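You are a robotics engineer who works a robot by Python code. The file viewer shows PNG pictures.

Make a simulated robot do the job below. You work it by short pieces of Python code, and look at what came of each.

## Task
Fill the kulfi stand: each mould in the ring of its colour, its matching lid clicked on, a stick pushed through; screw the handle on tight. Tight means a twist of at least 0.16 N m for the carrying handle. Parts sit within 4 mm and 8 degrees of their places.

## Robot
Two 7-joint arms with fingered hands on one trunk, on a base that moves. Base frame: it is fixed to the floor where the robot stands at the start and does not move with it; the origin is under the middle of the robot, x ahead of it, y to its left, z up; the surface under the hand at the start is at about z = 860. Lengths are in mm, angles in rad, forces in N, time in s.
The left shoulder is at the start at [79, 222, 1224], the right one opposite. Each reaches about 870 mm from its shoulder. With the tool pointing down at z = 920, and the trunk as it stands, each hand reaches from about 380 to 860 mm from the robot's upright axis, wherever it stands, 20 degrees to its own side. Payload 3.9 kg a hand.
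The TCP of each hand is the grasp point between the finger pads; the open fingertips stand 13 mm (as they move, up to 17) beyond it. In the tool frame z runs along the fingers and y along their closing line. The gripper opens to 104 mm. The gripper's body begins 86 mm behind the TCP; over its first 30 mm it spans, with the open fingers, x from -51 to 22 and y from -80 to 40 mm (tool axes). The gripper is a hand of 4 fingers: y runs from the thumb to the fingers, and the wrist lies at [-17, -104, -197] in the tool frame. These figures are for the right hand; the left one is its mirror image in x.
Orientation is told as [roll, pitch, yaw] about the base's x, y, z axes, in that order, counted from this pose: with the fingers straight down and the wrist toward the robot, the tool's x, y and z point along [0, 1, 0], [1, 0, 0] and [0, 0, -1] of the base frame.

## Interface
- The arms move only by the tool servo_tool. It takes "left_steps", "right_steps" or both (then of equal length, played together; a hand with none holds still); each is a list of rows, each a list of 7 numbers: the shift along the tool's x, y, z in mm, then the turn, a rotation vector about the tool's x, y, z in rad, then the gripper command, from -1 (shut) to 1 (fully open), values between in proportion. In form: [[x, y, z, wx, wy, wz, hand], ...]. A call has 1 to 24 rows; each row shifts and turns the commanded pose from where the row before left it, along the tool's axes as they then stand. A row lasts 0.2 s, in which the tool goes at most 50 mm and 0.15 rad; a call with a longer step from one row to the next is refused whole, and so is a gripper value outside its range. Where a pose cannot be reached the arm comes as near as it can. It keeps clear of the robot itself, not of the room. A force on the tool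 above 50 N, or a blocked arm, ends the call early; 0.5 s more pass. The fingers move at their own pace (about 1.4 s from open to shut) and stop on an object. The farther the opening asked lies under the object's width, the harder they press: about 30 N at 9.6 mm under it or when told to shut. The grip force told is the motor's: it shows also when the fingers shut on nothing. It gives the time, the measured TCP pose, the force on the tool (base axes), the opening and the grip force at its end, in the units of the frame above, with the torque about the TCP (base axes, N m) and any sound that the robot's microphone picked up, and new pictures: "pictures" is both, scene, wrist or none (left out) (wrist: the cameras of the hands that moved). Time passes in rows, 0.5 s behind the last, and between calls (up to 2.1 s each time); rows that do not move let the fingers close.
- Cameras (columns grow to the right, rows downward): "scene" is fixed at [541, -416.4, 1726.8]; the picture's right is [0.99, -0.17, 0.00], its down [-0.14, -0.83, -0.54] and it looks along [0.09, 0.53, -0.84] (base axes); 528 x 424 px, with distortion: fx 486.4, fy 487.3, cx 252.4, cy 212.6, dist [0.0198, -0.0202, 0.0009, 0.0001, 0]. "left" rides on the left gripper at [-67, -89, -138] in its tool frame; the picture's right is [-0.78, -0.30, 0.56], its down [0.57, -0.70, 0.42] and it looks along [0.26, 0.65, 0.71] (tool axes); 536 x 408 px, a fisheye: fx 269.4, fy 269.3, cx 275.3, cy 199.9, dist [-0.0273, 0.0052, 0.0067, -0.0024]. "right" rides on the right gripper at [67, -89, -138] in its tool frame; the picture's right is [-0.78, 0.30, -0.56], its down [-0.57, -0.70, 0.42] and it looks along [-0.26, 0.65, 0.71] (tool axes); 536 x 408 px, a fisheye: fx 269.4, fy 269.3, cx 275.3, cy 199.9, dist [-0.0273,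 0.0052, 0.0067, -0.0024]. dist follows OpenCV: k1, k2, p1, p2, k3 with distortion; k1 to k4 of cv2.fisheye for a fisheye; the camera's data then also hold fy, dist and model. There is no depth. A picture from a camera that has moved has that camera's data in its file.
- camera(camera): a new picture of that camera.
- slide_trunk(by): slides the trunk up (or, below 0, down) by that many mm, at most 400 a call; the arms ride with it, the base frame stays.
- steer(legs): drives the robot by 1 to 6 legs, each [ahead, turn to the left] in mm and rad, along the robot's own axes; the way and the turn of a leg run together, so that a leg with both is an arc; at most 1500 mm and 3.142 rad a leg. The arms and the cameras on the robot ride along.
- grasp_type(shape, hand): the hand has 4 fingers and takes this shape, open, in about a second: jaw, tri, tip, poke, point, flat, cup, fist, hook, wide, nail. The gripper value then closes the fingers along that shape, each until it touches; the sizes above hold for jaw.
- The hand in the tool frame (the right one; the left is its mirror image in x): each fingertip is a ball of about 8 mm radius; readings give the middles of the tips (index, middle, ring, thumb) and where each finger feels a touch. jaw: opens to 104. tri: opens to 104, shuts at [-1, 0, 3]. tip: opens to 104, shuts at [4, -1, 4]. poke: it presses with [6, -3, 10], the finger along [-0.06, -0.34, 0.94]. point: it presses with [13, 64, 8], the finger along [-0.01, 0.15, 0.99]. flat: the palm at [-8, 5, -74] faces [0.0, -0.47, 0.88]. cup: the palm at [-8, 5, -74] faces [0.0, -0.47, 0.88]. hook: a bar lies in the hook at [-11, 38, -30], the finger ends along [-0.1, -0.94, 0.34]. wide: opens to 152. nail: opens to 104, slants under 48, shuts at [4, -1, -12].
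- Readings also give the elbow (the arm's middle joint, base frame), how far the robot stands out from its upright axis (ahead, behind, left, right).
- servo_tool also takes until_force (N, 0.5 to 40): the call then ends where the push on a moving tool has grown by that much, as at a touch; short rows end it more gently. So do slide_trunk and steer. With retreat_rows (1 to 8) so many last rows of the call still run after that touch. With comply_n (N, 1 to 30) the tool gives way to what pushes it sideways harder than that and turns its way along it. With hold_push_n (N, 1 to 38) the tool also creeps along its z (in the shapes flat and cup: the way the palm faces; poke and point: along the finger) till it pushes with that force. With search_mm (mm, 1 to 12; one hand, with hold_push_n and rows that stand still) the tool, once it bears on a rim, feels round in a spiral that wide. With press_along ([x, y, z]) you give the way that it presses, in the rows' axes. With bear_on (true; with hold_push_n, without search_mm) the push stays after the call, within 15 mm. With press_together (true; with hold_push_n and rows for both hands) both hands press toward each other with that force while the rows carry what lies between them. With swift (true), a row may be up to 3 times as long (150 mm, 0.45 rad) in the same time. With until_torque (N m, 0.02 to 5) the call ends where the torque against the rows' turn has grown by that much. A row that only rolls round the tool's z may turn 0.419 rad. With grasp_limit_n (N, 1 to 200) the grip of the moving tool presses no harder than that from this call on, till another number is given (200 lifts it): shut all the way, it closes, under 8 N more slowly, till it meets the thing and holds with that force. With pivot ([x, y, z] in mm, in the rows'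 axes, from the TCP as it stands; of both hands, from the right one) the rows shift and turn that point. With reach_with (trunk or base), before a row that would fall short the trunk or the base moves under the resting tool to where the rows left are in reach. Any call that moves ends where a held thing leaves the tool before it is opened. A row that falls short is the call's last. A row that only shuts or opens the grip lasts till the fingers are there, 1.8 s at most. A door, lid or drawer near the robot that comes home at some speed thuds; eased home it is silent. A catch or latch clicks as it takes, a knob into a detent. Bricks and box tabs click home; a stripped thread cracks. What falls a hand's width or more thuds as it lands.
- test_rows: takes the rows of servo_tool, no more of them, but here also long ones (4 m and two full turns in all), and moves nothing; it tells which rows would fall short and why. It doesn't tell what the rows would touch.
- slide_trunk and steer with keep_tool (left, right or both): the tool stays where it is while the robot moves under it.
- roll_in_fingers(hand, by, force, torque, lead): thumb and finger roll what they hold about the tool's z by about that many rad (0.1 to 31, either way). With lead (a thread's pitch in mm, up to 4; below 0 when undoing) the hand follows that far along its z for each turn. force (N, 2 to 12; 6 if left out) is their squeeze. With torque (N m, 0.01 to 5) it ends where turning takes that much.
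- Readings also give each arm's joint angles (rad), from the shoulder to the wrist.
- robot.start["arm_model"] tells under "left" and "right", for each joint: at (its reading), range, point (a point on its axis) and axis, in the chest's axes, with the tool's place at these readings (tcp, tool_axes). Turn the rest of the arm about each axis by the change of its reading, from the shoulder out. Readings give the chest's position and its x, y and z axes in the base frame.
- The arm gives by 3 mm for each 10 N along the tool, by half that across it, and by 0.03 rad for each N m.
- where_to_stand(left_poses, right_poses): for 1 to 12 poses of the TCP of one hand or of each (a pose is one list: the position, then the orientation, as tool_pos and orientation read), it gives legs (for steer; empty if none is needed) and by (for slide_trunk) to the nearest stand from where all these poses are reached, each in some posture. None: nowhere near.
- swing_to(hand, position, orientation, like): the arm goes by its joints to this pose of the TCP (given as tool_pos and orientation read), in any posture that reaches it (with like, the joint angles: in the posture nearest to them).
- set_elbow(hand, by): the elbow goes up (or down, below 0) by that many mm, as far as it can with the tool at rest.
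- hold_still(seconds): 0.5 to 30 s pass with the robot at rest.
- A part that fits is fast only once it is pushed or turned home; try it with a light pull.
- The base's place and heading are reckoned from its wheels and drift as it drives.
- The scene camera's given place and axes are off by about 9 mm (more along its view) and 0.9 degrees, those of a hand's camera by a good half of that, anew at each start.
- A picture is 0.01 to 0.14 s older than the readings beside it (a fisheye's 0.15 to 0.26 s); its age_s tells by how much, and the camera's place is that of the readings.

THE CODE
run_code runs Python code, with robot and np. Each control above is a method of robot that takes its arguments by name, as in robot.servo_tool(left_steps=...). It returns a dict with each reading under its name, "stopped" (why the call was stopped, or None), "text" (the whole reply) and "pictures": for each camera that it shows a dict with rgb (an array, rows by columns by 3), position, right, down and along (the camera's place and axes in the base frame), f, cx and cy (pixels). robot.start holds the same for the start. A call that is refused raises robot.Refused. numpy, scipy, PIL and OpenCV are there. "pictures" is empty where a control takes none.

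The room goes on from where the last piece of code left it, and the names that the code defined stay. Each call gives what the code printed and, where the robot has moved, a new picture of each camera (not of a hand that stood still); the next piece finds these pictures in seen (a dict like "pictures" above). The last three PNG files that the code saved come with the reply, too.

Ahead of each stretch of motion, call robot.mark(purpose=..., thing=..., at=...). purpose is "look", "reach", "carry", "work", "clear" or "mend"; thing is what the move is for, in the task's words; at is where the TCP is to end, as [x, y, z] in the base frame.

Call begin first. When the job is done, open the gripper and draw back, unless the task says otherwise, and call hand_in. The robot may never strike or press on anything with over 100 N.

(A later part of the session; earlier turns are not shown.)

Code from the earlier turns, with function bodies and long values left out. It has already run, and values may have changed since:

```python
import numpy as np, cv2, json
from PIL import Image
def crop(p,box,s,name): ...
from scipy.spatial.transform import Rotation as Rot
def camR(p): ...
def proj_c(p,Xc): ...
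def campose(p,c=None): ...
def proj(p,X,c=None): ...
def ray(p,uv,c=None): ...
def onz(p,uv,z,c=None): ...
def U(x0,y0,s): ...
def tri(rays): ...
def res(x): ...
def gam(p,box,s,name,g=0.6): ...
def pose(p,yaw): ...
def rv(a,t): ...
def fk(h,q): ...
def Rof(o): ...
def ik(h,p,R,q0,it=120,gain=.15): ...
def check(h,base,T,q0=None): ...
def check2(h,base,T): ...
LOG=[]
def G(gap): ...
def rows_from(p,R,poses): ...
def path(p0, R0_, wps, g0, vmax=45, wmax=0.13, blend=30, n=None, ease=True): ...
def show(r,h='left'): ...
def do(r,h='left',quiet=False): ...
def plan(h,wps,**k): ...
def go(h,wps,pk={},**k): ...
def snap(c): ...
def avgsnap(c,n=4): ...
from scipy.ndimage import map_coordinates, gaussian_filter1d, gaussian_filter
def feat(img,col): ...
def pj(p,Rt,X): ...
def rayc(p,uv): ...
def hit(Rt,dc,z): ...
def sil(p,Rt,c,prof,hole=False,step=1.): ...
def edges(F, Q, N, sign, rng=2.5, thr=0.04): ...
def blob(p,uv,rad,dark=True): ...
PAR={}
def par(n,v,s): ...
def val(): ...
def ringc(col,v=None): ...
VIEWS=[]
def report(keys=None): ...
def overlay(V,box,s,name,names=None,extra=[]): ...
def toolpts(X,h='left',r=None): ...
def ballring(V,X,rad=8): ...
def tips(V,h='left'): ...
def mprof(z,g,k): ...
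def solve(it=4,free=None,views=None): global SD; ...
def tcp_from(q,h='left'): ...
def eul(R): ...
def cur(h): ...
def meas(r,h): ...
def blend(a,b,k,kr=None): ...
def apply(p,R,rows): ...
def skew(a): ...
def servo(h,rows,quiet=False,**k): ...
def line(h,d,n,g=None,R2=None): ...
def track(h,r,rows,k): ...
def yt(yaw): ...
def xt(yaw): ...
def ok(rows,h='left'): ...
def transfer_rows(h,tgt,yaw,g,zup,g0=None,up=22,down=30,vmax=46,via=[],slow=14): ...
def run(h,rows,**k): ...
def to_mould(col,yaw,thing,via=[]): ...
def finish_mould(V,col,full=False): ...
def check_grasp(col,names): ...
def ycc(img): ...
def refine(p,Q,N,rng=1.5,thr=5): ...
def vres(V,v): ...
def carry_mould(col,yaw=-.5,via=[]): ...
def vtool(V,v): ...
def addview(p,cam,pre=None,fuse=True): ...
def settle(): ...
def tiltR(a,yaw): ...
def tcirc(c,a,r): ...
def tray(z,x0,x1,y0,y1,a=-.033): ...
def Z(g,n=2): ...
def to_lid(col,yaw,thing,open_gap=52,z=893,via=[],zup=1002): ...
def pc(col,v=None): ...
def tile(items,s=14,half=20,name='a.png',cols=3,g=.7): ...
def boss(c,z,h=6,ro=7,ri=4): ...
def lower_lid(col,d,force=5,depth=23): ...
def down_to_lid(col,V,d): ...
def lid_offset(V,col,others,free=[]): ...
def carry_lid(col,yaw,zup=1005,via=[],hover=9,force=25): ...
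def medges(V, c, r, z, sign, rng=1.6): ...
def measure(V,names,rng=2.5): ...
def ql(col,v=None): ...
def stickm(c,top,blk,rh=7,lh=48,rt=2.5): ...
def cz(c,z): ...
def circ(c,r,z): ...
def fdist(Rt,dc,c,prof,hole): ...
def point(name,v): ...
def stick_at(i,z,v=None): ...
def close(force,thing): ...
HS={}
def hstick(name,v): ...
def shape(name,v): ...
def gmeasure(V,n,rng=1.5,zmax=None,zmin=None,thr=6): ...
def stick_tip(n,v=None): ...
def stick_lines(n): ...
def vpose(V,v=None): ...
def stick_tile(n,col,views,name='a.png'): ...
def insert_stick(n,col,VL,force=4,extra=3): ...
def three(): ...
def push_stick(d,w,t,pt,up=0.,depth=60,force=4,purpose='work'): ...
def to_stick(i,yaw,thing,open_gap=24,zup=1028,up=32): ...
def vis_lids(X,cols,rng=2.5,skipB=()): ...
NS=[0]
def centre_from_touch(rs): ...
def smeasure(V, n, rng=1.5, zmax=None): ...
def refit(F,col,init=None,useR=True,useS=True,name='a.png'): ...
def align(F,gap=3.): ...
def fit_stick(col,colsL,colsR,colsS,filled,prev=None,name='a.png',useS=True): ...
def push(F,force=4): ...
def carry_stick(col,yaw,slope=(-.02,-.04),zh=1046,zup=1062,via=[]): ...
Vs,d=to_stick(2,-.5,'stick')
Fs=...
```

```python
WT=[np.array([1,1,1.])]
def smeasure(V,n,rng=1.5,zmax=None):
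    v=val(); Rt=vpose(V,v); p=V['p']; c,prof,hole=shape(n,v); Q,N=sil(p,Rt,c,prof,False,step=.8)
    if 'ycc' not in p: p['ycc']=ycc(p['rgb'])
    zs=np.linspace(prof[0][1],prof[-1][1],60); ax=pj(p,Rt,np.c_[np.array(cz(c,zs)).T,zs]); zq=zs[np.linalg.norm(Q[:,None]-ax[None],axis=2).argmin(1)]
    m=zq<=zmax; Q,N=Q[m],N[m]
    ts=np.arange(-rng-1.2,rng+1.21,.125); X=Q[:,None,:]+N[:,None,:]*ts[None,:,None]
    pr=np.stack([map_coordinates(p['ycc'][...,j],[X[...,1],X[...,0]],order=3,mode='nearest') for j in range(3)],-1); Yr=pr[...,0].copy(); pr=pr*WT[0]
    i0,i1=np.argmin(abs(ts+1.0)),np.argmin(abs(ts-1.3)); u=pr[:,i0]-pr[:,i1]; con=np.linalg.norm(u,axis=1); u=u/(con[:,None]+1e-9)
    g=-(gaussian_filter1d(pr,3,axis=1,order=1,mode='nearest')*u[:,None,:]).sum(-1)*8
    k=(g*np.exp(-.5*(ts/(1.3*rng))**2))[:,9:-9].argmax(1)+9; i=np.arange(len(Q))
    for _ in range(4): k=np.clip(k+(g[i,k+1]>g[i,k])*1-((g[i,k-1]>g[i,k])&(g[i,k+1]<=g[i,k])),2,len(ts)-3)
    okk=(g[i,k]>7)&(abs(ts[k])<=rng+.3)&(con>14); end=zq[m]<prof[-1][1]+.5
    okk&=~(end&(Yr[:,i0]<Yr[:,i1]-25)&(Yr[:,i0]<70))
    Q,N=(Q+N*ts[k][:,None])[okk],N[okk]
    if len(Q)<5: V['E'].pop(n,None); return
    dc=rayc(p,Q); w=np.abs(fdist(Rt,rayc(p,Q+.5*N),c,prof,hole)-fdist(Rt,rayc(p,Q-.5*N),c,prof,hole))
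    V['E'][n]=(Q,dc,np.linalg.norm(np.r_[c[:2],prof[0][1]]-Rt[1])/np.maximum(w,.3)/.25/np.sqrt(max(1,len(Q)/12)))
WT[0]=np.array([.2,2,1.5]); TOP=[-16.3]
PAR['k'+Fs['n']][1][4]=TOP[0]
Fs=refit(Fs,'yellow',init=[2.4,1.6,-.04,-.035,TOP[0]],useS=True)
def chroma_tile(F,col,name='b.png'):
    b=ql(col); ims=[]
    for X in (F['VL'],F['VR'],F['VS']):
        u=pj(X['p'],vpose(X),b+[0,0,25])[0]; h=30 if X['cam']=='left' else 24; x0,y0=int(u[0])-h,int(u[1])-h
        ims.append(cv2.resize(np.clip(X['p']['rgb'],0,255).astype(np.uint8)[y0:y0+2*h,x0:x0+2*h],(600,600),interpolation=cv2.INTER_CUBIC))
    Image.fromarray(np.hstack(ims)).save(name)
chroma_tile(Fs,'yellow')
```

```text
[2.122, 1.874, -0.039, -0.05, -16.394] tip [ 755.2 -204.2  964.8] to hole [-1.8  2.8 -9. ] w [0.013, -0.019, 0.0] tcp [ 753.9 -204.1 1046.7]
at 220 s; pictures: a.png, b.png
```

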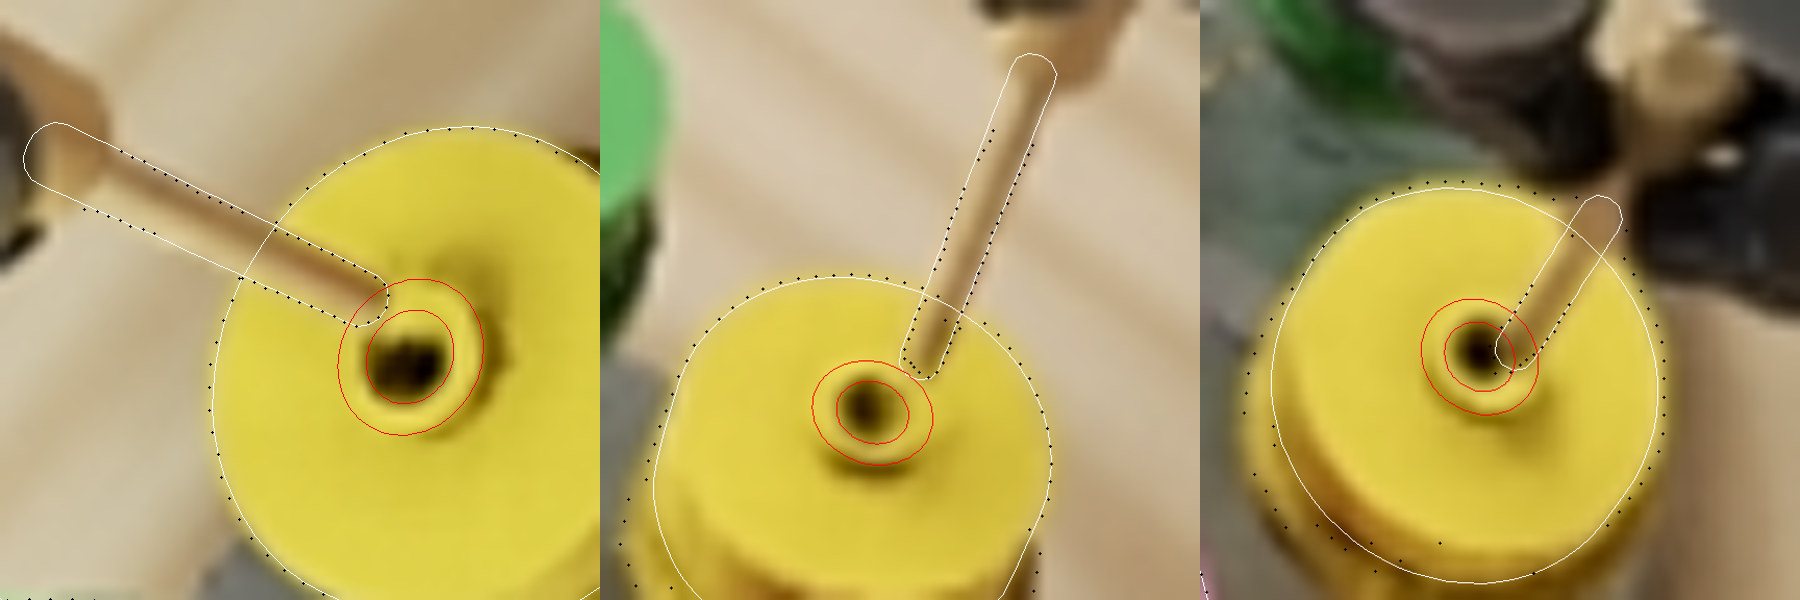

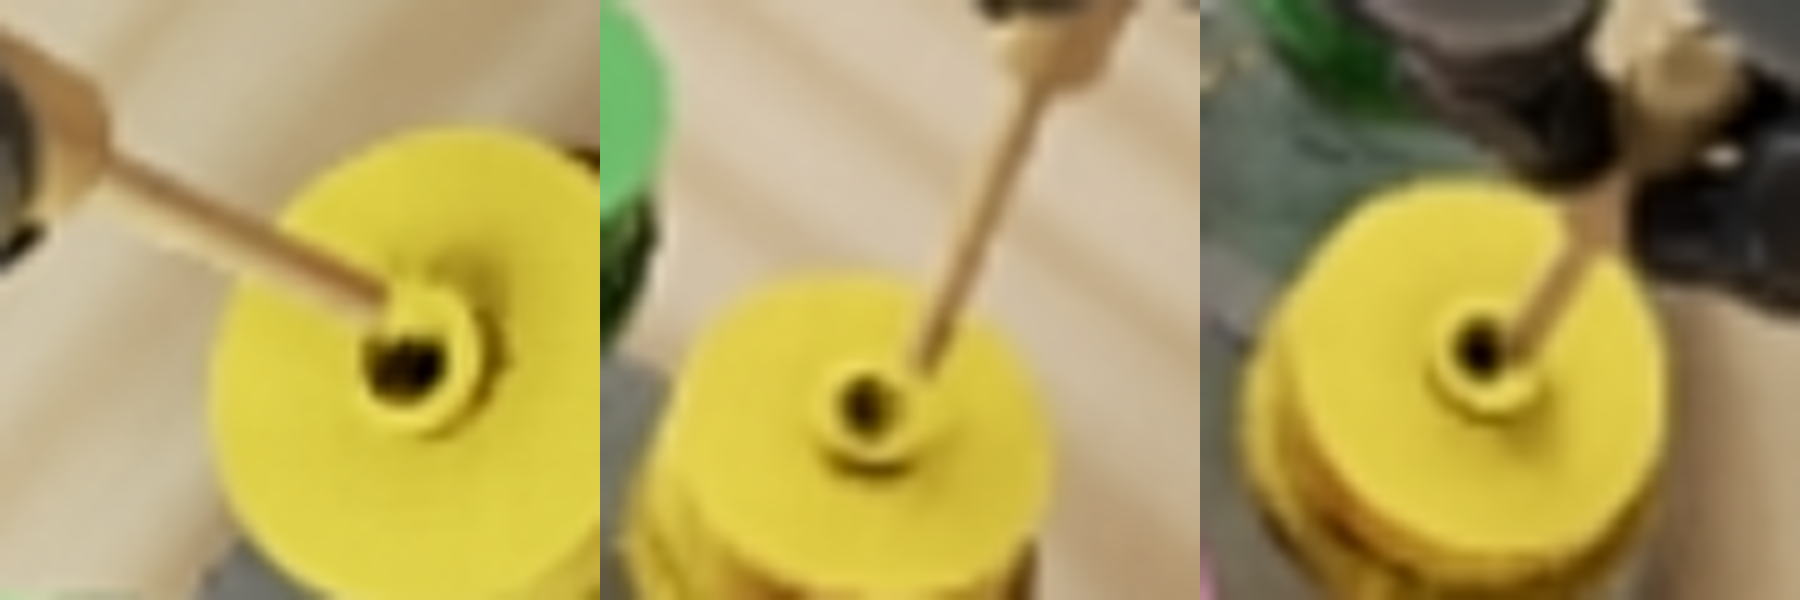

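```python
def fit_stick(col,colsL,colsR,colsS,filled,prev=None,name='a.png',useS=True):
    VL,VR,VS=three(); del VIEWS[-3:]; NS[0]+=1; n='n%d'%NS[0]; pn='k'+n; top=TOP[0]
    for k in range(2):
        vis_lids(VL,colsL,2.5,[col]+filled); vis_lids(VR,colsR,2.5,[col]+filled); vis_lids(VS,colsS,2,[col]+filled)
        solve(2,free=['v%d'%X['i'] for X in (VL,VR,VS)],views=[VL,VR,VS])
    c0=centre_from_touch(LOG[-1:]); par(pn,[*c0,-.02,-.04,top],[.6,.6,.04,.04,.3]); HS[n]=(VL,pn); F=dict(n=n,VL=VL,VR=VR,VS=VS)
    if prev is not None: init=prev['k']
    else:
        best=None; Y=ycc(VL['p']['rgb']); Rt=vpose(VL); f=lambda X:np.stack([map_coordinates(Y[...,j],[X[:,1],X[:,0]],order=1) for j in range(3)],1)
        for tx in np.arange(-.08,.061,.008):
            for ty in np.arange(-.1,.041,.008):
                PAR[pn][0]=np.array([*c0,tx,ty,top]); c,prof,_=shape('K'+n+'_stick',val()); zt=prof[-1][1]
                Q,N=sil(VL['p'],Rt,c,[(2.5,zt+40),(2.5,zt+1),(1.5,zt)]); k=np.linalg.norm(Q-pj(VL['p'],Rt,np.r_[np.array(cz(c,zt+40)),zt+40]),axis=1)>5; Q,N=Q[k],N[k]
                ref=np.median(f(pj(VL['p'],Rt,np.array([np.r_[np.array(cz(c,z)),z] for z in zt+np.arange(6,30,2.)]))),0); wt=WT[0]*[.5,1,1]
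                s=(np.minimum(np.linalg.norm((f(Q+.9*N)-ref)*wt,axis=1),45)-np.minimum(np.linalg.norm((f(Q-.9*N)-ref)*wt,axis=1),45)).mean()
                if best is None or s>best[0]: best=(s,tx,ty)
        init=[*c0,best[1],best[2],top]; print('init',np.round(best,3).tolist(),c0)
    return refit(F,col,init,useR=bool(colsR),useS=useS and bool(colsS),name=name)
Fs['w']=Fs['w']*.7
align(Fs)
Fs=fit_stick('yellow',['yellow','blue','orange','purple','pink','green'],['yellow','pink','blue'],['pink','blue','yellow'],['pink','blue'],prev=Fs)
```

```text
[2.65, 2.189, -0.054, -0.061, -16.066] tip [ 753.7 -200.   958.2] to hole [-0.3 -1.5 -2.4] w [0.01, -0.017, 0.0] tcp [ 751.7 -200.5 1040.3]
at 221 s; pictures: scene, left, a.png
```

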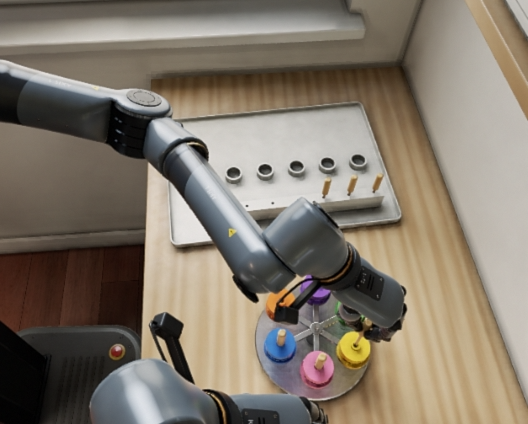

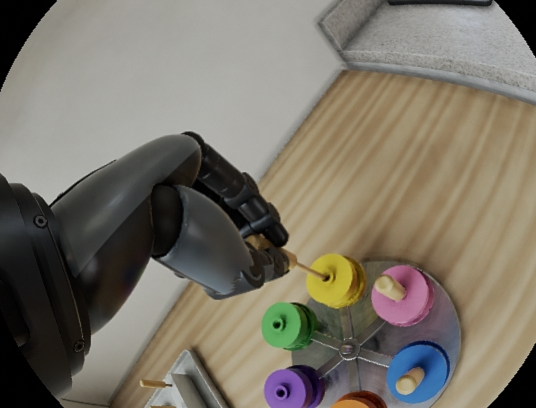

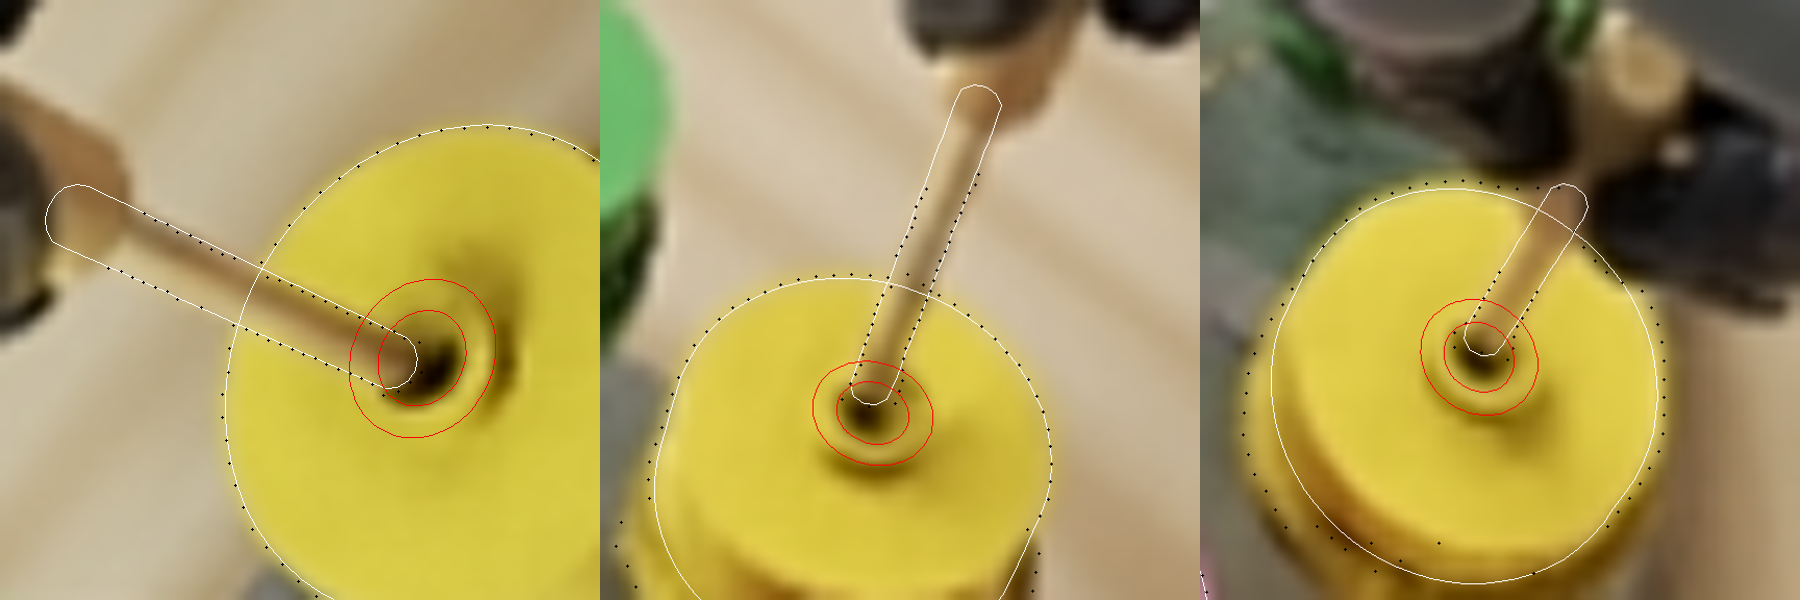

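```python
Fs['d']=np.array([-.5,-1.2,Fs['d'][2]])
r=push(Fs)
def next_stick(i,yaw0,col,yaw1,colsL,colsR,colsS,filled,wt):
    res_=to_stick(i,yaw0,'stick')
    if not res_: return
    Vs,d=res_; TOP[0]=-(val()['stick'][0]-vtool(Vs,val())[0][2])-.7; print('top',TOP[0])
    if abs(d[0]-2)>2.3 or abs(d[1]-2.8)>2.6: return
    r=close(20,'stick')
    if not 1.5<r['left_finger_gap']<10: return
    r=carry_stick(col,yaw1,slope=(-.028,-.048),zh=1046+TOP[0]+14); WT[0]=np.array(wt,float)
    return fit_stick(col,colsL,colsR,colsS,filled)
if r['left_tool_pos'][2]<987:
    Fs=next_stick(3,-.4,'green',-.35,['green','yellow','blue','orange','purple','pink'],['green','yellow','blue','pink'],['pink','blue','yellow','green'],['pink','blue','yellow'],[.7,1.3,1.3])
```

```text
{'t': 224.6, 'stopped': "stopped in row 15 (left hand): the force on the tool changed by as much as was asked; the commanded pose now lies on the row's line, as far along as the tool got", 'tool_pos': [748.2, -201.7, 983.1], 'orientation': [0.038, -0.051, -0.501], 'ft_force': [1.1, -0.8, 0.4], 'ft_torque': [0.0, -0.03, 0.01], 'finger_gap': 5.3, 'grasp_force': 20.3, 'fingertips': [[-6.6, 8.5, 2.7], [11.4, 9.1, 3.4], [29.2, -4.6, -62.6], [-0.2, -9.5, 2.2]], 'joint angles': [1.169, 0.227, -0.979, 1.185, 0.592, -1.164, 0.761]}
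   > left_touch: [[-2.9, 4.8, 2.9], [8.3, 5.8, 5.7], -, [1.1, -3.3, 1.8]]
   > left joints allow a turn about the tool's z of: [1.047, -1.047]
   > stopped in row 15 (left hand): the force on the tool changed by as much as was asked; the commanded pose now lies on the row's line, as far along as the tool got
   meas-pred [ 0.  -0.2  4.6] [0.0013, -0.005, -0.0001] cmd [ 748.9 -202.4  983.4] [0.0351, -0.0477, -0.5009]
17
{'t': 229.5, 'stopped': None, 'tool_pos': [786.5, 119.5, 950.8], 'orientation': [0.0, -0.004, -0.403], 'ft_force': [-0.4, 0.2, -0.7], 'ft_torque': [-0.01, 0.0, 0.0], 'finger_gap': 25.5, 'grasp_force': 0.1, 'fingertips': [[-9.8, 21.6, 4.1], [11.3, 21.4, 4.1], [30.0, -7.3, -53.4], [-0.7, -22.8, 3.1]], 'joint angles': [0.724, 0.836, -0.634, 1.583, 0.836, -1.117, 0.415]}
   > left_mean force: [-0.01, 0.12, 0.14]
   > right_mean force: [0.02, 0.04, -0.1]
   > left joints allow a turn about the tool's z of: [1.396, -2.094]
   meas-pred [-0.1  1.5  0.4] [-0.0015, -0.0035, -0.0028] cmd [787.  118.9 950.6] [0.0002, -0.0004, -0.4002]
stick in tool [1.8 3.8 3.7] tcp [786.1 119.1 950.2] [787.  118.9 950.6]
top -14.96275246765897
2.2 20.5 [[-7.3, 7.7, 3.8], [11.1, 9.9, 4.7], [30.2, -6.9, -60.8], [-0.1, -9.5, 2.6]] [[-2.8, 5.2, 4.1], [8.3, 6.2, 6.0], None, [0.8, -4.2, 1.9]] [0.5, 0.5, -0.7] [-0.01, -0.06, 0.02]
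15
{'t': 234.6, 'stopped': None, 'tool_pos': [764.6, -137.9, 1044.5], 'orientation': [0.025, -0.044, -0.354], 'ft_force': [-0.1, 0.0, 1.0], 'ft_torque': [-0.04, -0.03, 0.0], 'finger_gap': 2.2, 'grasp_force': 20.4, 'fingertips': [[-7.3, 7.7, 3.8], [11.1, 9.9, 4.7], [29.4, -4.7, -63.9], [0.5, -8.9, 2.2]], 'joint angles': [1.171, 0.372, -0.876, 1.347, 0.616, -1.34, 0.82]}
   > left_mean force: [0.21, 0.16, 0.03]
   > left_touch: [[-2.5, 5.3, 4.0], [7.5, 5.3, 4.5], -, [1.2, -3.3, 2.9]]
   > right_mean force: [-0.19, 0.07, -0.21]
   > left joints allow a turn about the tool's z of: [1.222, -1.222]
   meas-pred [-1.2 -1.4  0.3] [-0.0026, 0.0033, -0.0045] cmd [ 765.9 -137.7 1045.1] [0.0277, -0.0477, -0.3513]
init [19.149, -0.032, -0.036] [2.6 2.3]
[2.37, 2.85, -0.033, -0.05, -14.787] tip [ 768.2 -137.9  960.8] to hole [ 1.2  2.5 -5. ] w [0.008, -0.005, 0.0] tcp [ 765.  -138.5 1044.2]
at 235 s; pictures: scene, left, a.png
```

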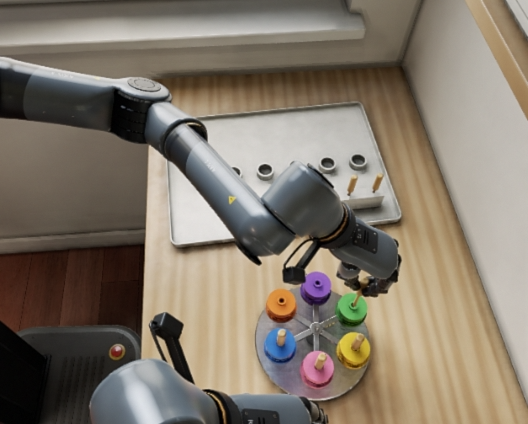

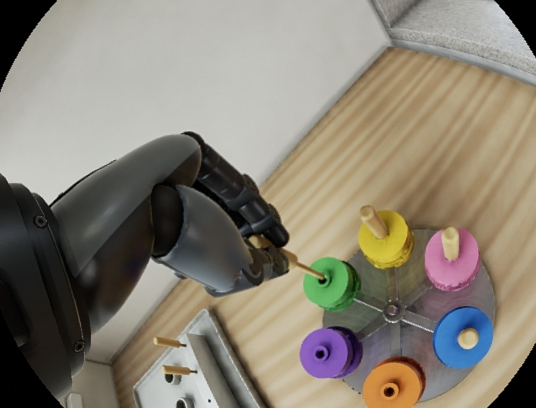

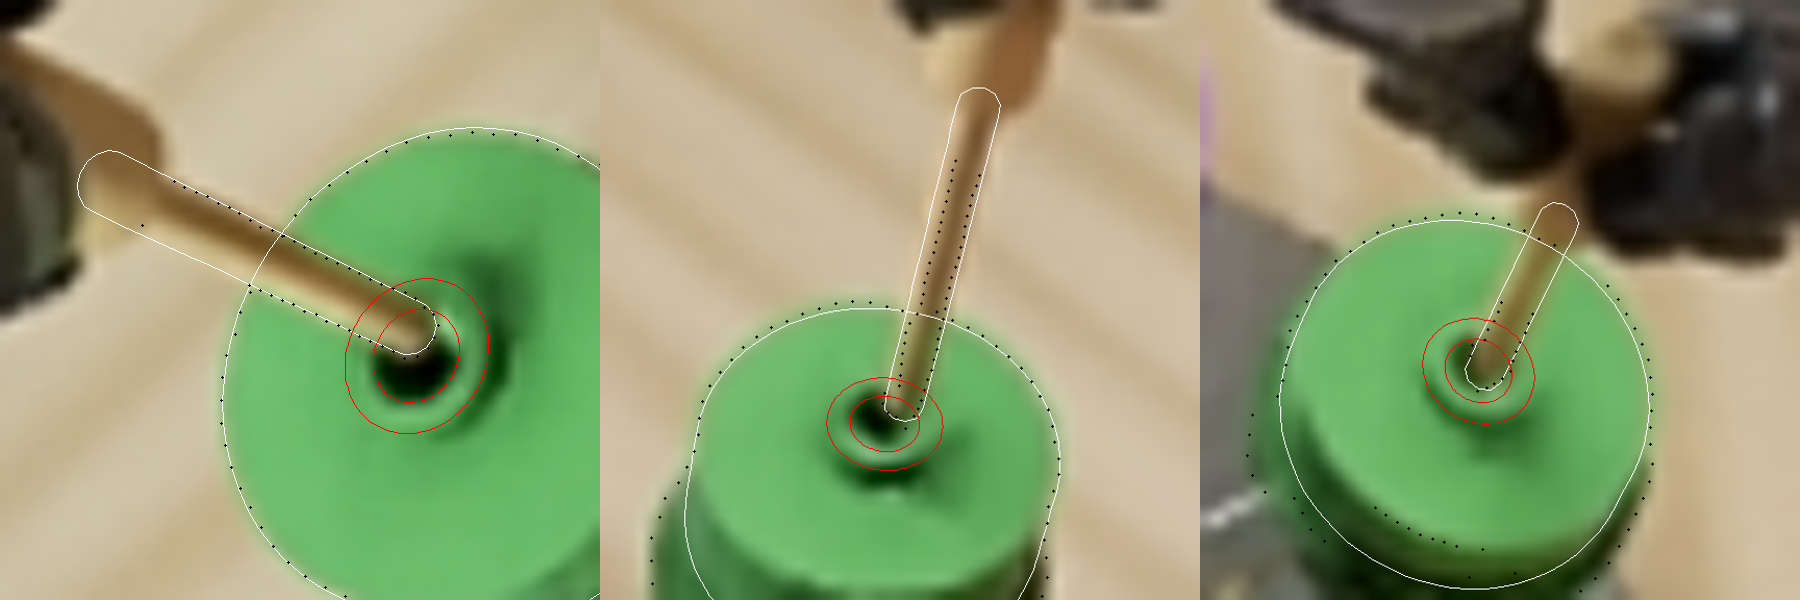

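```python
Fs['d']=np.array([1.0,1.7,Fs['d'][2]])
r=push(Fs)
if r['left_tool_pos'][2]<987:
    Fs=next_stick(4,-.3,'orange',-.55,['orange','blue','purple','pink','yellow'],['orange','blue'],['pink','blue','yellow','orange'],['pink','blue','yellow','green'],[.4,1.6,1.6])
```

```text
{'t': 238.3, 'stopped': "stopped in row 15 (left hand): the force on the tool changed by as much as was asked; the commanded pose now lies on the row's line, as far along as the tool got", 'tool_pos': [767.6, -136.0, 984.7], 'orientation': [0.025, -0.047, -0.353], 'ft_force': [0.3, 0.1, 0.4], 'ft_torque': [-0.01, -0.02, 0.0], 'finger_gap': 2.7, 'grasp_force': 17.1, 'fingertips': [[-7.3, 7.7, 3.8], [11.1, 9.9, 4.7], [30.7, -4.3, -64.5], [0.5, -8.8, 3.2]], 'joint angles': [1.098, 0.358, -0.939, 1.306, 0.562, -1.232, 0.845]}
   > left_touch: [[-3.5, 4.2, 3.5], [8.0, 6.3, 5.2], -, [1.7, -3.4, 2.7]]
   > left joints allow a turn about the tool's z of: [1.222, -1.222]
   > stopped in row 15 (left hand): the force on the tool changed by as much as was asked; the commanded pose now lies on the row's line, as far along as the tool got
   meas-pred [ 0.3 -0.7  3.6] [-0.0026, 0.003, -0.0026] cmd [ 767.  -136.3  984.7] [0.0273, -0.0474, -0.3516]
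16
{'t': 243.1, 'stopped': None, 'tool_pos': [837.7, 117.4, 951.3], 'orientation': [-0.001, 0.001, -0.295], 'ft_force': [0.4, 0.4, -0.8], 'ft_torque': [0.05, 0.01, 0.02], 'finger_gap': 27.4, 'grasp_force': 0.0, 'fingertips': [[-8.8, 21.5, 4.1], [11.5, 21.3, 4.3], [29.8, -7.4, -53.8], [-0.2, -23.0, 3.0]], 'joint angles': [0.873, 0.731, -0.691, 1.314, 0.808, -1.087, 0.44]}
   > left_mean force: [-0.41, 0.05, 0.14]
   > right_mean force: [0.4, 0.1, -0.32]
   > left joints allow a turn about the tool's z of: [0.873, -1.571]
   meas-pred [-1.6  1.4  0.7] [-0.0001, 0.0009, 0.0046] cmd [839.2 117.1 950.8] [0.0001, 0.0002, -0.299]
stick in tool [0.8 5.9 3.8] tcp [837.1 118.7 950.4] [839.2 117.1 950.8]
top -14.764009405560909
at 243 s; pictures: scene, left
```

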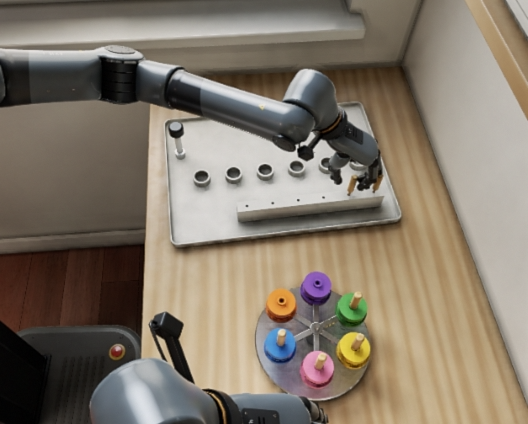

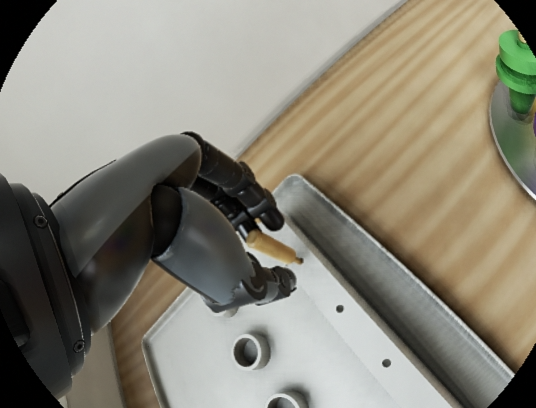

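```python
def grip_and_carry(d,col,yaw1,colsL,colsR,colsS,filled,wt):
    e=np.array([d[0]-2,d[1]-2.8])
    if np.linalg.norm(e)>1.8:
        robot.mark(purpose='reach',thing='stick',at=list(cur('left')[0])); servo('left',[[float(e[0])*.9,float(e[1])*.9,0,0,0,0,G(22)]],quiet=True)
    r=close(20,'stick')
    if not 1.<r['left_finger_gap']<10: return
    r=carry_stick(col,yaw1,slope=(-.028,-.048),zh=1046+TOP[0]+14); WT[0]=np.array(wt,float)
    return fit_stick(col,colsL,colsR,colsS,filled)
Fs=grip_and_carry([.8,5.7],'orange',-.55,['orange','blue','purple','pink','yellow'],['orange','blue'],['pink','blue','yellow','orange'],['pink','blue','yellow','green'],[.4,1.6,1.6])
```

```text
5.0 14.7 [[-7.3, 6.3, 3.7], [11.2, 10.8, 4.0], [29.8, -7.4, -53.8], [-0.2, -11.7, 2.6]] [[-2.3, 2.6, 4.3], [8.0, 6.4, 4.0], None, [1.9, -6.4, 1.6]] [0.8, -0.9, -0.5] [-0.02, -0.02, -0.04]
16
{'t': 248.6, 'stopped': None, 'tool_pos': [652.2, -111.4, 1045.8], 'orientation': [0.026, -0.048, -0.553], 'ft_force': [0.3, 0.9, 0.4], 'ft_torque': [0.03, -0.03, -0.01], 'finger_gap': 3.8, 'grasp_force': 14.2, 'fingertips': [[-7.0, 3.6, 1.9], [11.2, 10.8, 4.0], [29.0, -3.7, -63.2], [0.2, -9.6, 1.9]], 'joint angles': [0.963, 0.578, -0.855, 1.913, 0.644, -1.461, 0.826]}
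   > left_mean force: [0.01, -0.25, -0.04]
   > left_touch: [[-2.1, 2.7, 1.4], [7.8, 7.2, 4.6], -, [1.9, -3.4, 1.7]]
   > right_mean force: [-0.27, -0.12, 0.09]
   > left joints allow a turn about the tool's z of: [2.443, -2.269]
   meas-pred [ 2.6 -1.2  0.9] [0.0, 0.0008, -0.0027] cmd [ 649.9 -110.7 1045.5] [0.0277, -0.0475, -0.5503]
init [22.285, -0.064, -0.044] [4.1 2.3]
[4.104, 2.56, -0.066, -0.051, -14.523] tip [ 654.7 -111.6  962.1] to hole [-2.9  4.3 -6.3] w [0.032, -0.022, 0.0] tcp [ 652.  -111.2 1045.7]
at 249 s; pictures: scene, left, a.png
```

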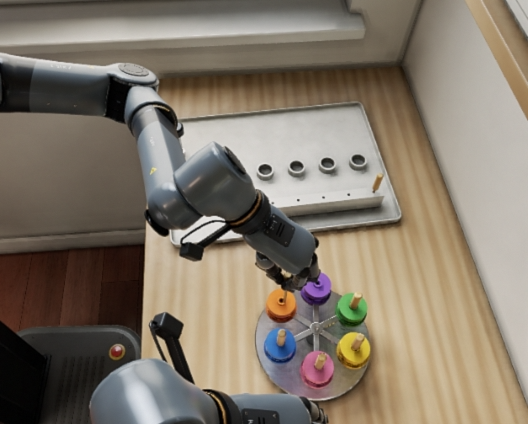

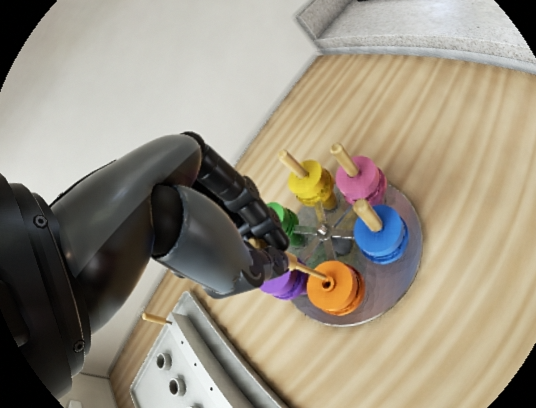

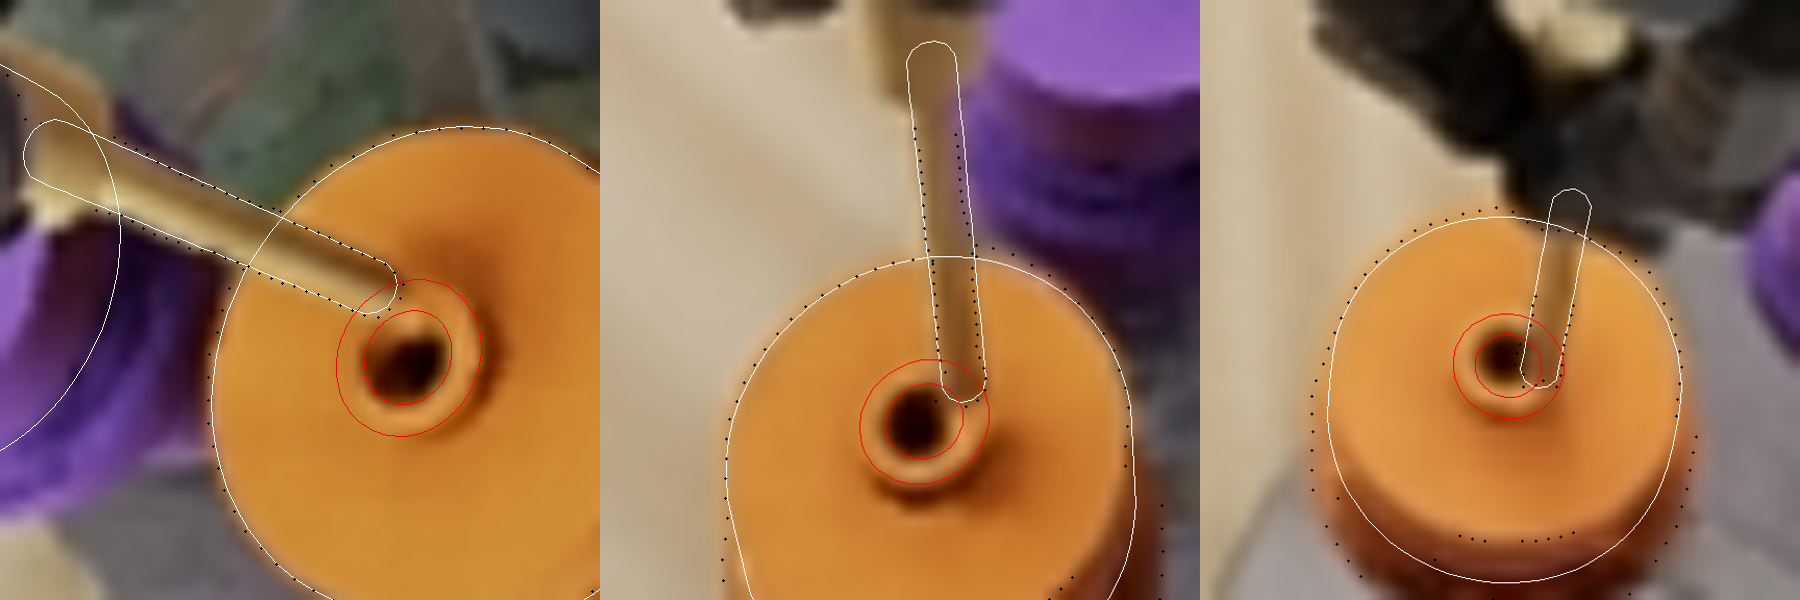

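```python
Fs['d'][:2]*=.75; Fs['w']=Fs['w']*.8
align(Fs)
Fs=fit_stick('orange',['orange','blue','pink','yellow'],['orange','blue'],['pink','blue','yellow','orange'],['pink','blue','yellow','green'],prev=Fs)
```

```text
[4.22, 2.622, -0.077, -0.05, -14.58] tip [ 652.3 -109.5  959. ] to hole [-0.4  2.1 -3.2] w [0.02, -0.009, 0.0] tcp [ 648.4 -110.2 1042.4]
at 250 s; pictures: scene, left, a.png
```

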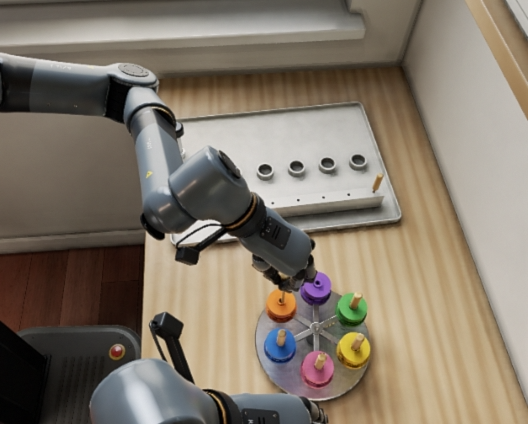

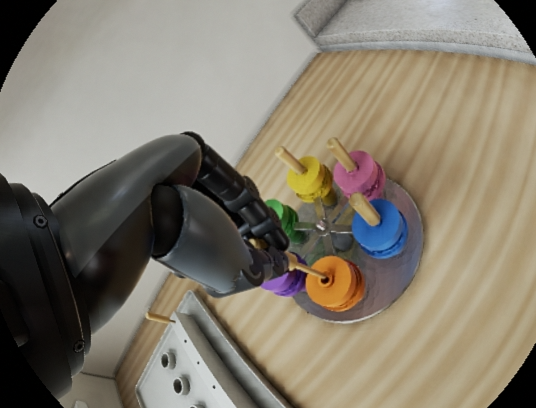

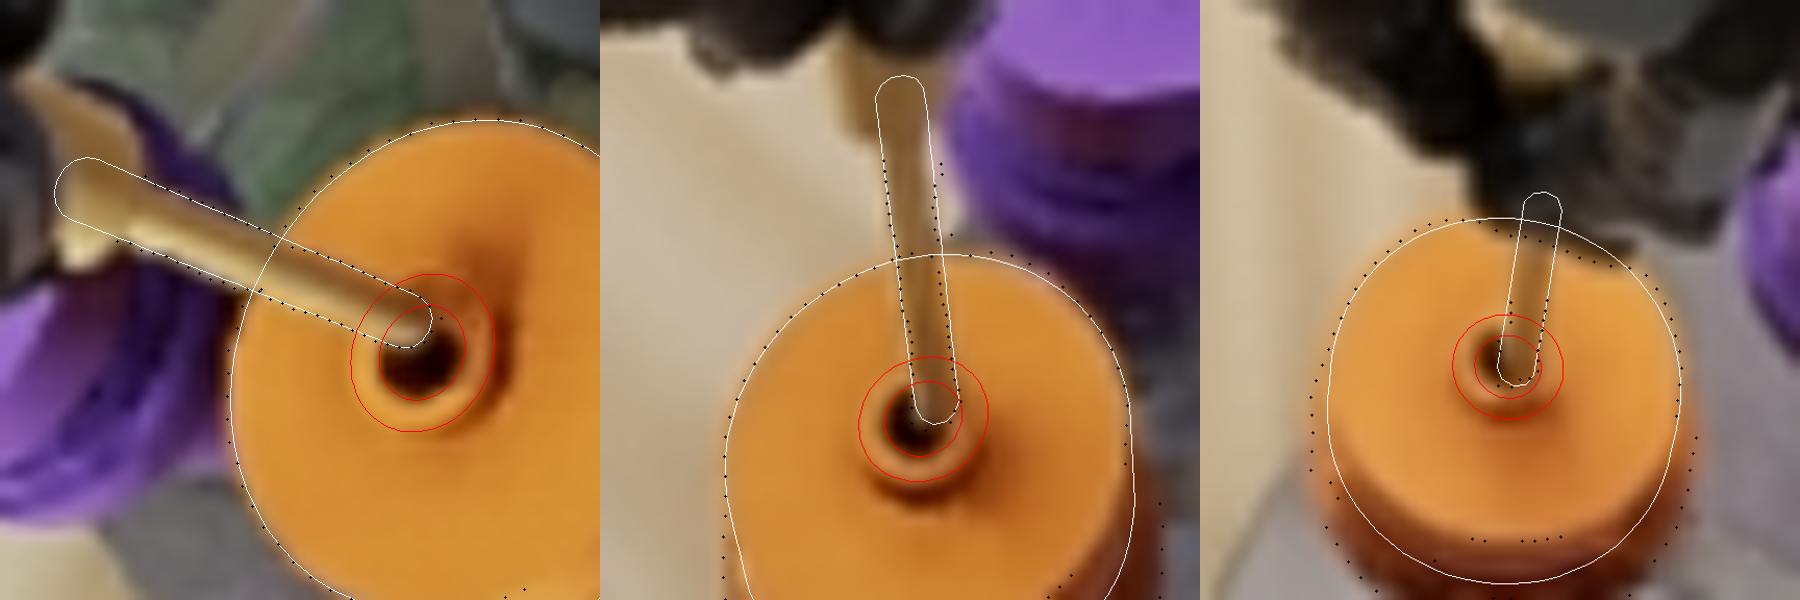

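```python
Fs['d']=np.array([-.4,2.1,Fs['d'][2]])
r=push(Fs)
if r['left_tool_pos'][2]<987:
    res_=to_stick(5,-.18,'stick')
    if res_:
        Vs,d=res_; TOP[0]=-(val()['stick'][0]-vtool(Vs,val())[0][2])-.7; print('top',TOP[0])
        if abs(d[0]-2)<4.5 and abs(d[1]-2.8)<4.5:
            Fs=grip_and_carry(d,'purple',-.5,['purple','orange','blue','pink','yellow'],['purple','orange','blue','green'],['pink','blue','yellow','orange','purple'],['pink','blue','yellow','green','orange'],[1,1,1])
```

```text
{'t': 253.2, 'stopped': "stopped in row 15 (left hand): the force on the tool changed by as much as was asked; the commanded pose now lies on the row's line, as far along as the tool got", 'tool_pos': [645.7, -105.3, 986.3], 'orientation': [0.053, -0.052, -0.555], 'ft_force': [0.4, -1.2, 1.0], 'ft_torque': [-0.01, -0.05, 0.02], 'finger_gap': 4.3, 'grasp_force': 17.1, 'fingertips': [[-7.0, 3.6, 1.9], [10.6, 12.3, 3.5], [29.0, -3.7, -63.2], [0.3, -7.4, 1.6]], 'joint angles': [0.874, 0.593, -0.949, 1.915, 0.524, -1.368, 0.855]}
   > left_touch: [[-1.8, 3.1, 3.0], [7.7, 8.0, 4.2], -, [2.4, -2.3, 2.6]]
   > left joints allow a turn about the tool's z of: [2.793, -1.047]
   > stopped in row 15 (left hand): the force on the tool changed by as much as was asked; the commanded pose now lies on the row's line, as far along as the tool got
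   meas-pred [-1.2  2.2  6.1] [-0.0053, -0.0006, -0.0028] cmd [ 645.7 -106.6  986.2] [0.0578, -0.0496, -0.5523]
17
{'t': 258.3, 'stopped': None, 'tool_pos': [892.7, 112.2, 950.0], 'orientation': [0.0, 0.003, -0.18], 'ft_force': [-0.8, 0.3, -0.4], 'ft_torque': [-0.05, 0.02, 0.0], 'finger_gap': 27.2, 'grasp_force': 0.0, 'fingertips': [[-8.9, 21.6, 3.4], [10.8, 21.0, 4.4], [29.9, -6.7, -53.5], [0.3, -21.8, 2.9]], 'joint angles': [1.07, 0.571, -0.77, 0.911, 0.81, -1.005, 0.44]}
   > left_mean force: [0.11, -0.29, -0.02]
   > right_mean force: [-0.12, -0.13, -0.03]
   > left joints allow a turn about the tool's z of: [0.524, -0.873]
   meas-pred [-0.5 -0.3  0. ] [0.0011, 0.0028, -0.0007] cmd [892.2 112.  950.5] [0.0001, 0.0004, -0.1801]
stick in tool [2.5 3.2 4. ] tcp [891.9 111.7 950.5] [892.2 112.  950.5]
top -14.661480910431987
3.7 15.6 [[-8.0, 7.1, 2.9], [10.9, 10.6, 3.8], [30.0, -7.1, -59.1], [0.9, -9.7, 2.3]] [[-2.8, 5.1, 2.5], [6.8, 6.0, 7.4], None, [0.8, -4.0, 2.6]] [1.8, 1.1, -0.2] [0.01, -0.07, 0.03]
15
{'t': 263.1, 'stopped': None, 'tool_pos': [718.5, -88.6, 1043.8], 'orientation': [0.025, -0.041, -0.499], 'ft_force': [-0.5, 0.3, -0.3], 'ft_torque': [0.01, 0.03, 0.01], 'finger_gap': 2.0, 'grasp_force': 19.5, 'fingertips': [[-7.0, 6.2, 2.6], [11.1, 10.0, 4.9], [29.8, -3.8, -65.1], [-0.2, -9.4, 2.6]], 'joint angles': [1.014, 0.579, -0.831, 1.705, 0.689, -1.367, 0.738]}
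   > left_mean force: [0.18, 0.02, -0.02]
   > left_touch: [[-2.6, 5.0, 3.3], [7.9, 7.2, 4.8], -, [1.9, -4.5, 3.6]]
   > right_mean force: [0.09, 0.1, -0.17]
   > left joints allow a turn about the tool's z of: [1.745, -1.222]
   meas-pred [ 0.8 -1.4 -1.1] [0.0012, 0.0052, 0.0011] cmd [ 717.   -88.3 1045. ] [0.0281, -0.0472, -0.5004]
init [16.299, 0.008, 0.036] [3.3 2.2]
[2.618, 3.785, 0.015, -0.005, -14.538] tip [727.8 -87.8 960. ] to hole [-8.1  1.  -4.2] w [-0.018, 0.056, 0.0] tcp [ 718.5  -89.7 1043.6]
at 263 s; pictures: scene, left, a.png
```

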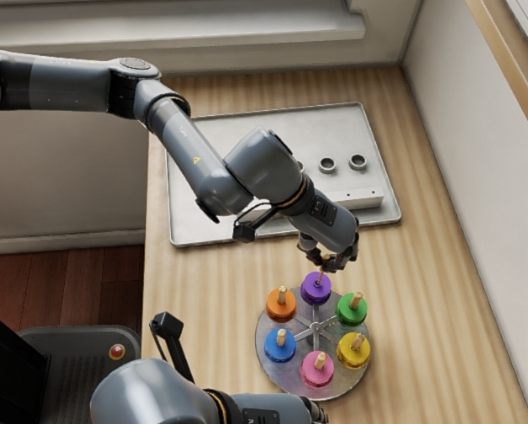

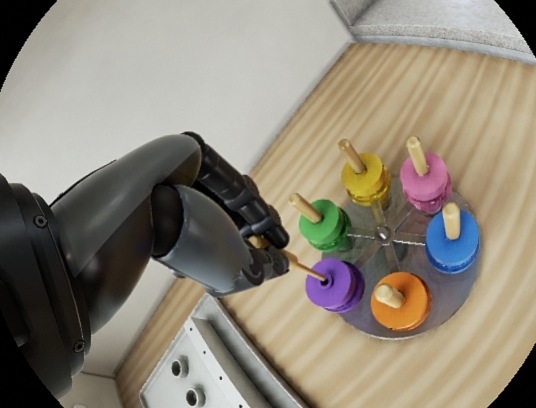

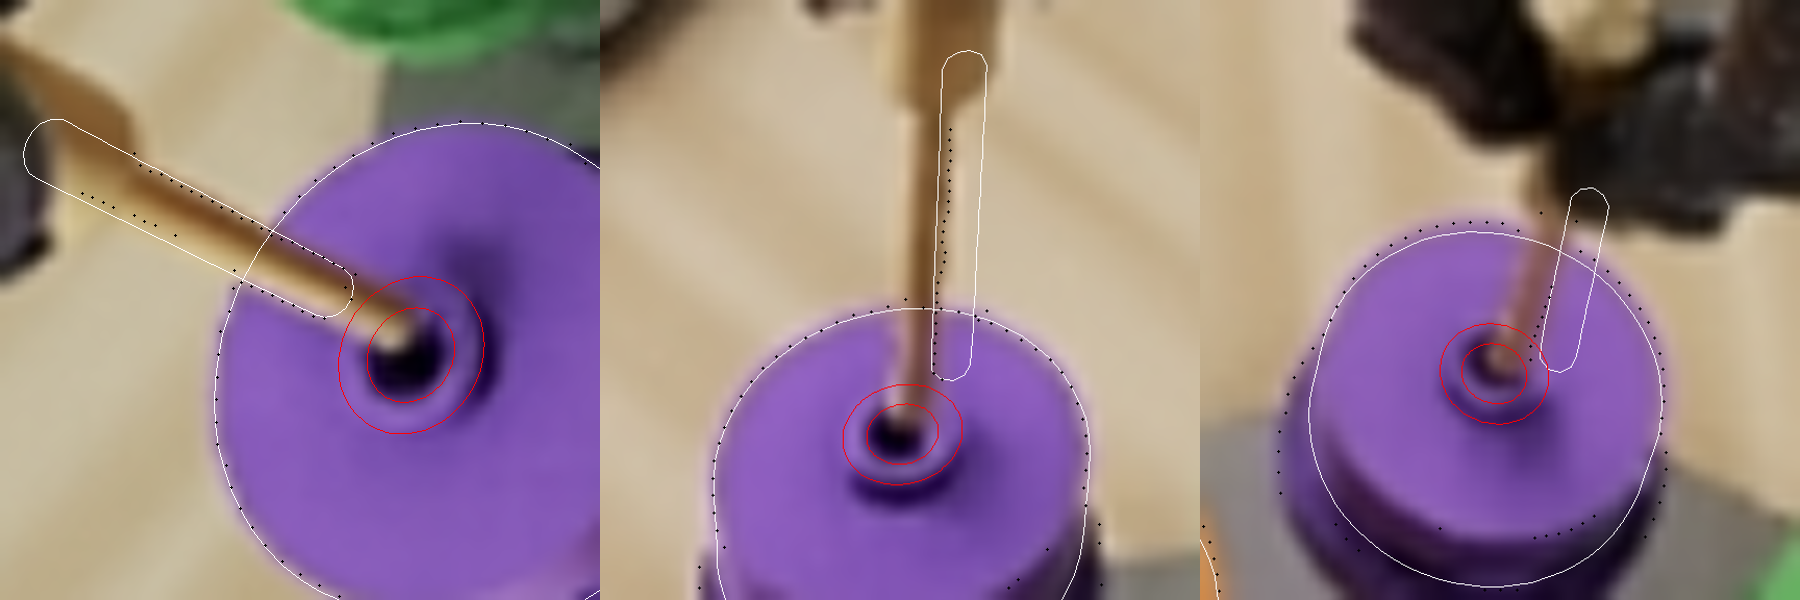

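```python
WT[0]=np.array([.6,1.4,1.4])
Fs=refit(Fs,'purple',init=[3.,2.2,-.035,-.05,TOP[0]])
```

```text
[2.195, 2.519, -0.039, -0.073, -14.739] tip [719.6 -88.7 960.1] to hole [ 0.1  2.  -4.3] w [-0.002, -0.029, 0.0] tcp [ 718.5  -89.7 1043.6]
at 263 s; pictures: a.png
```

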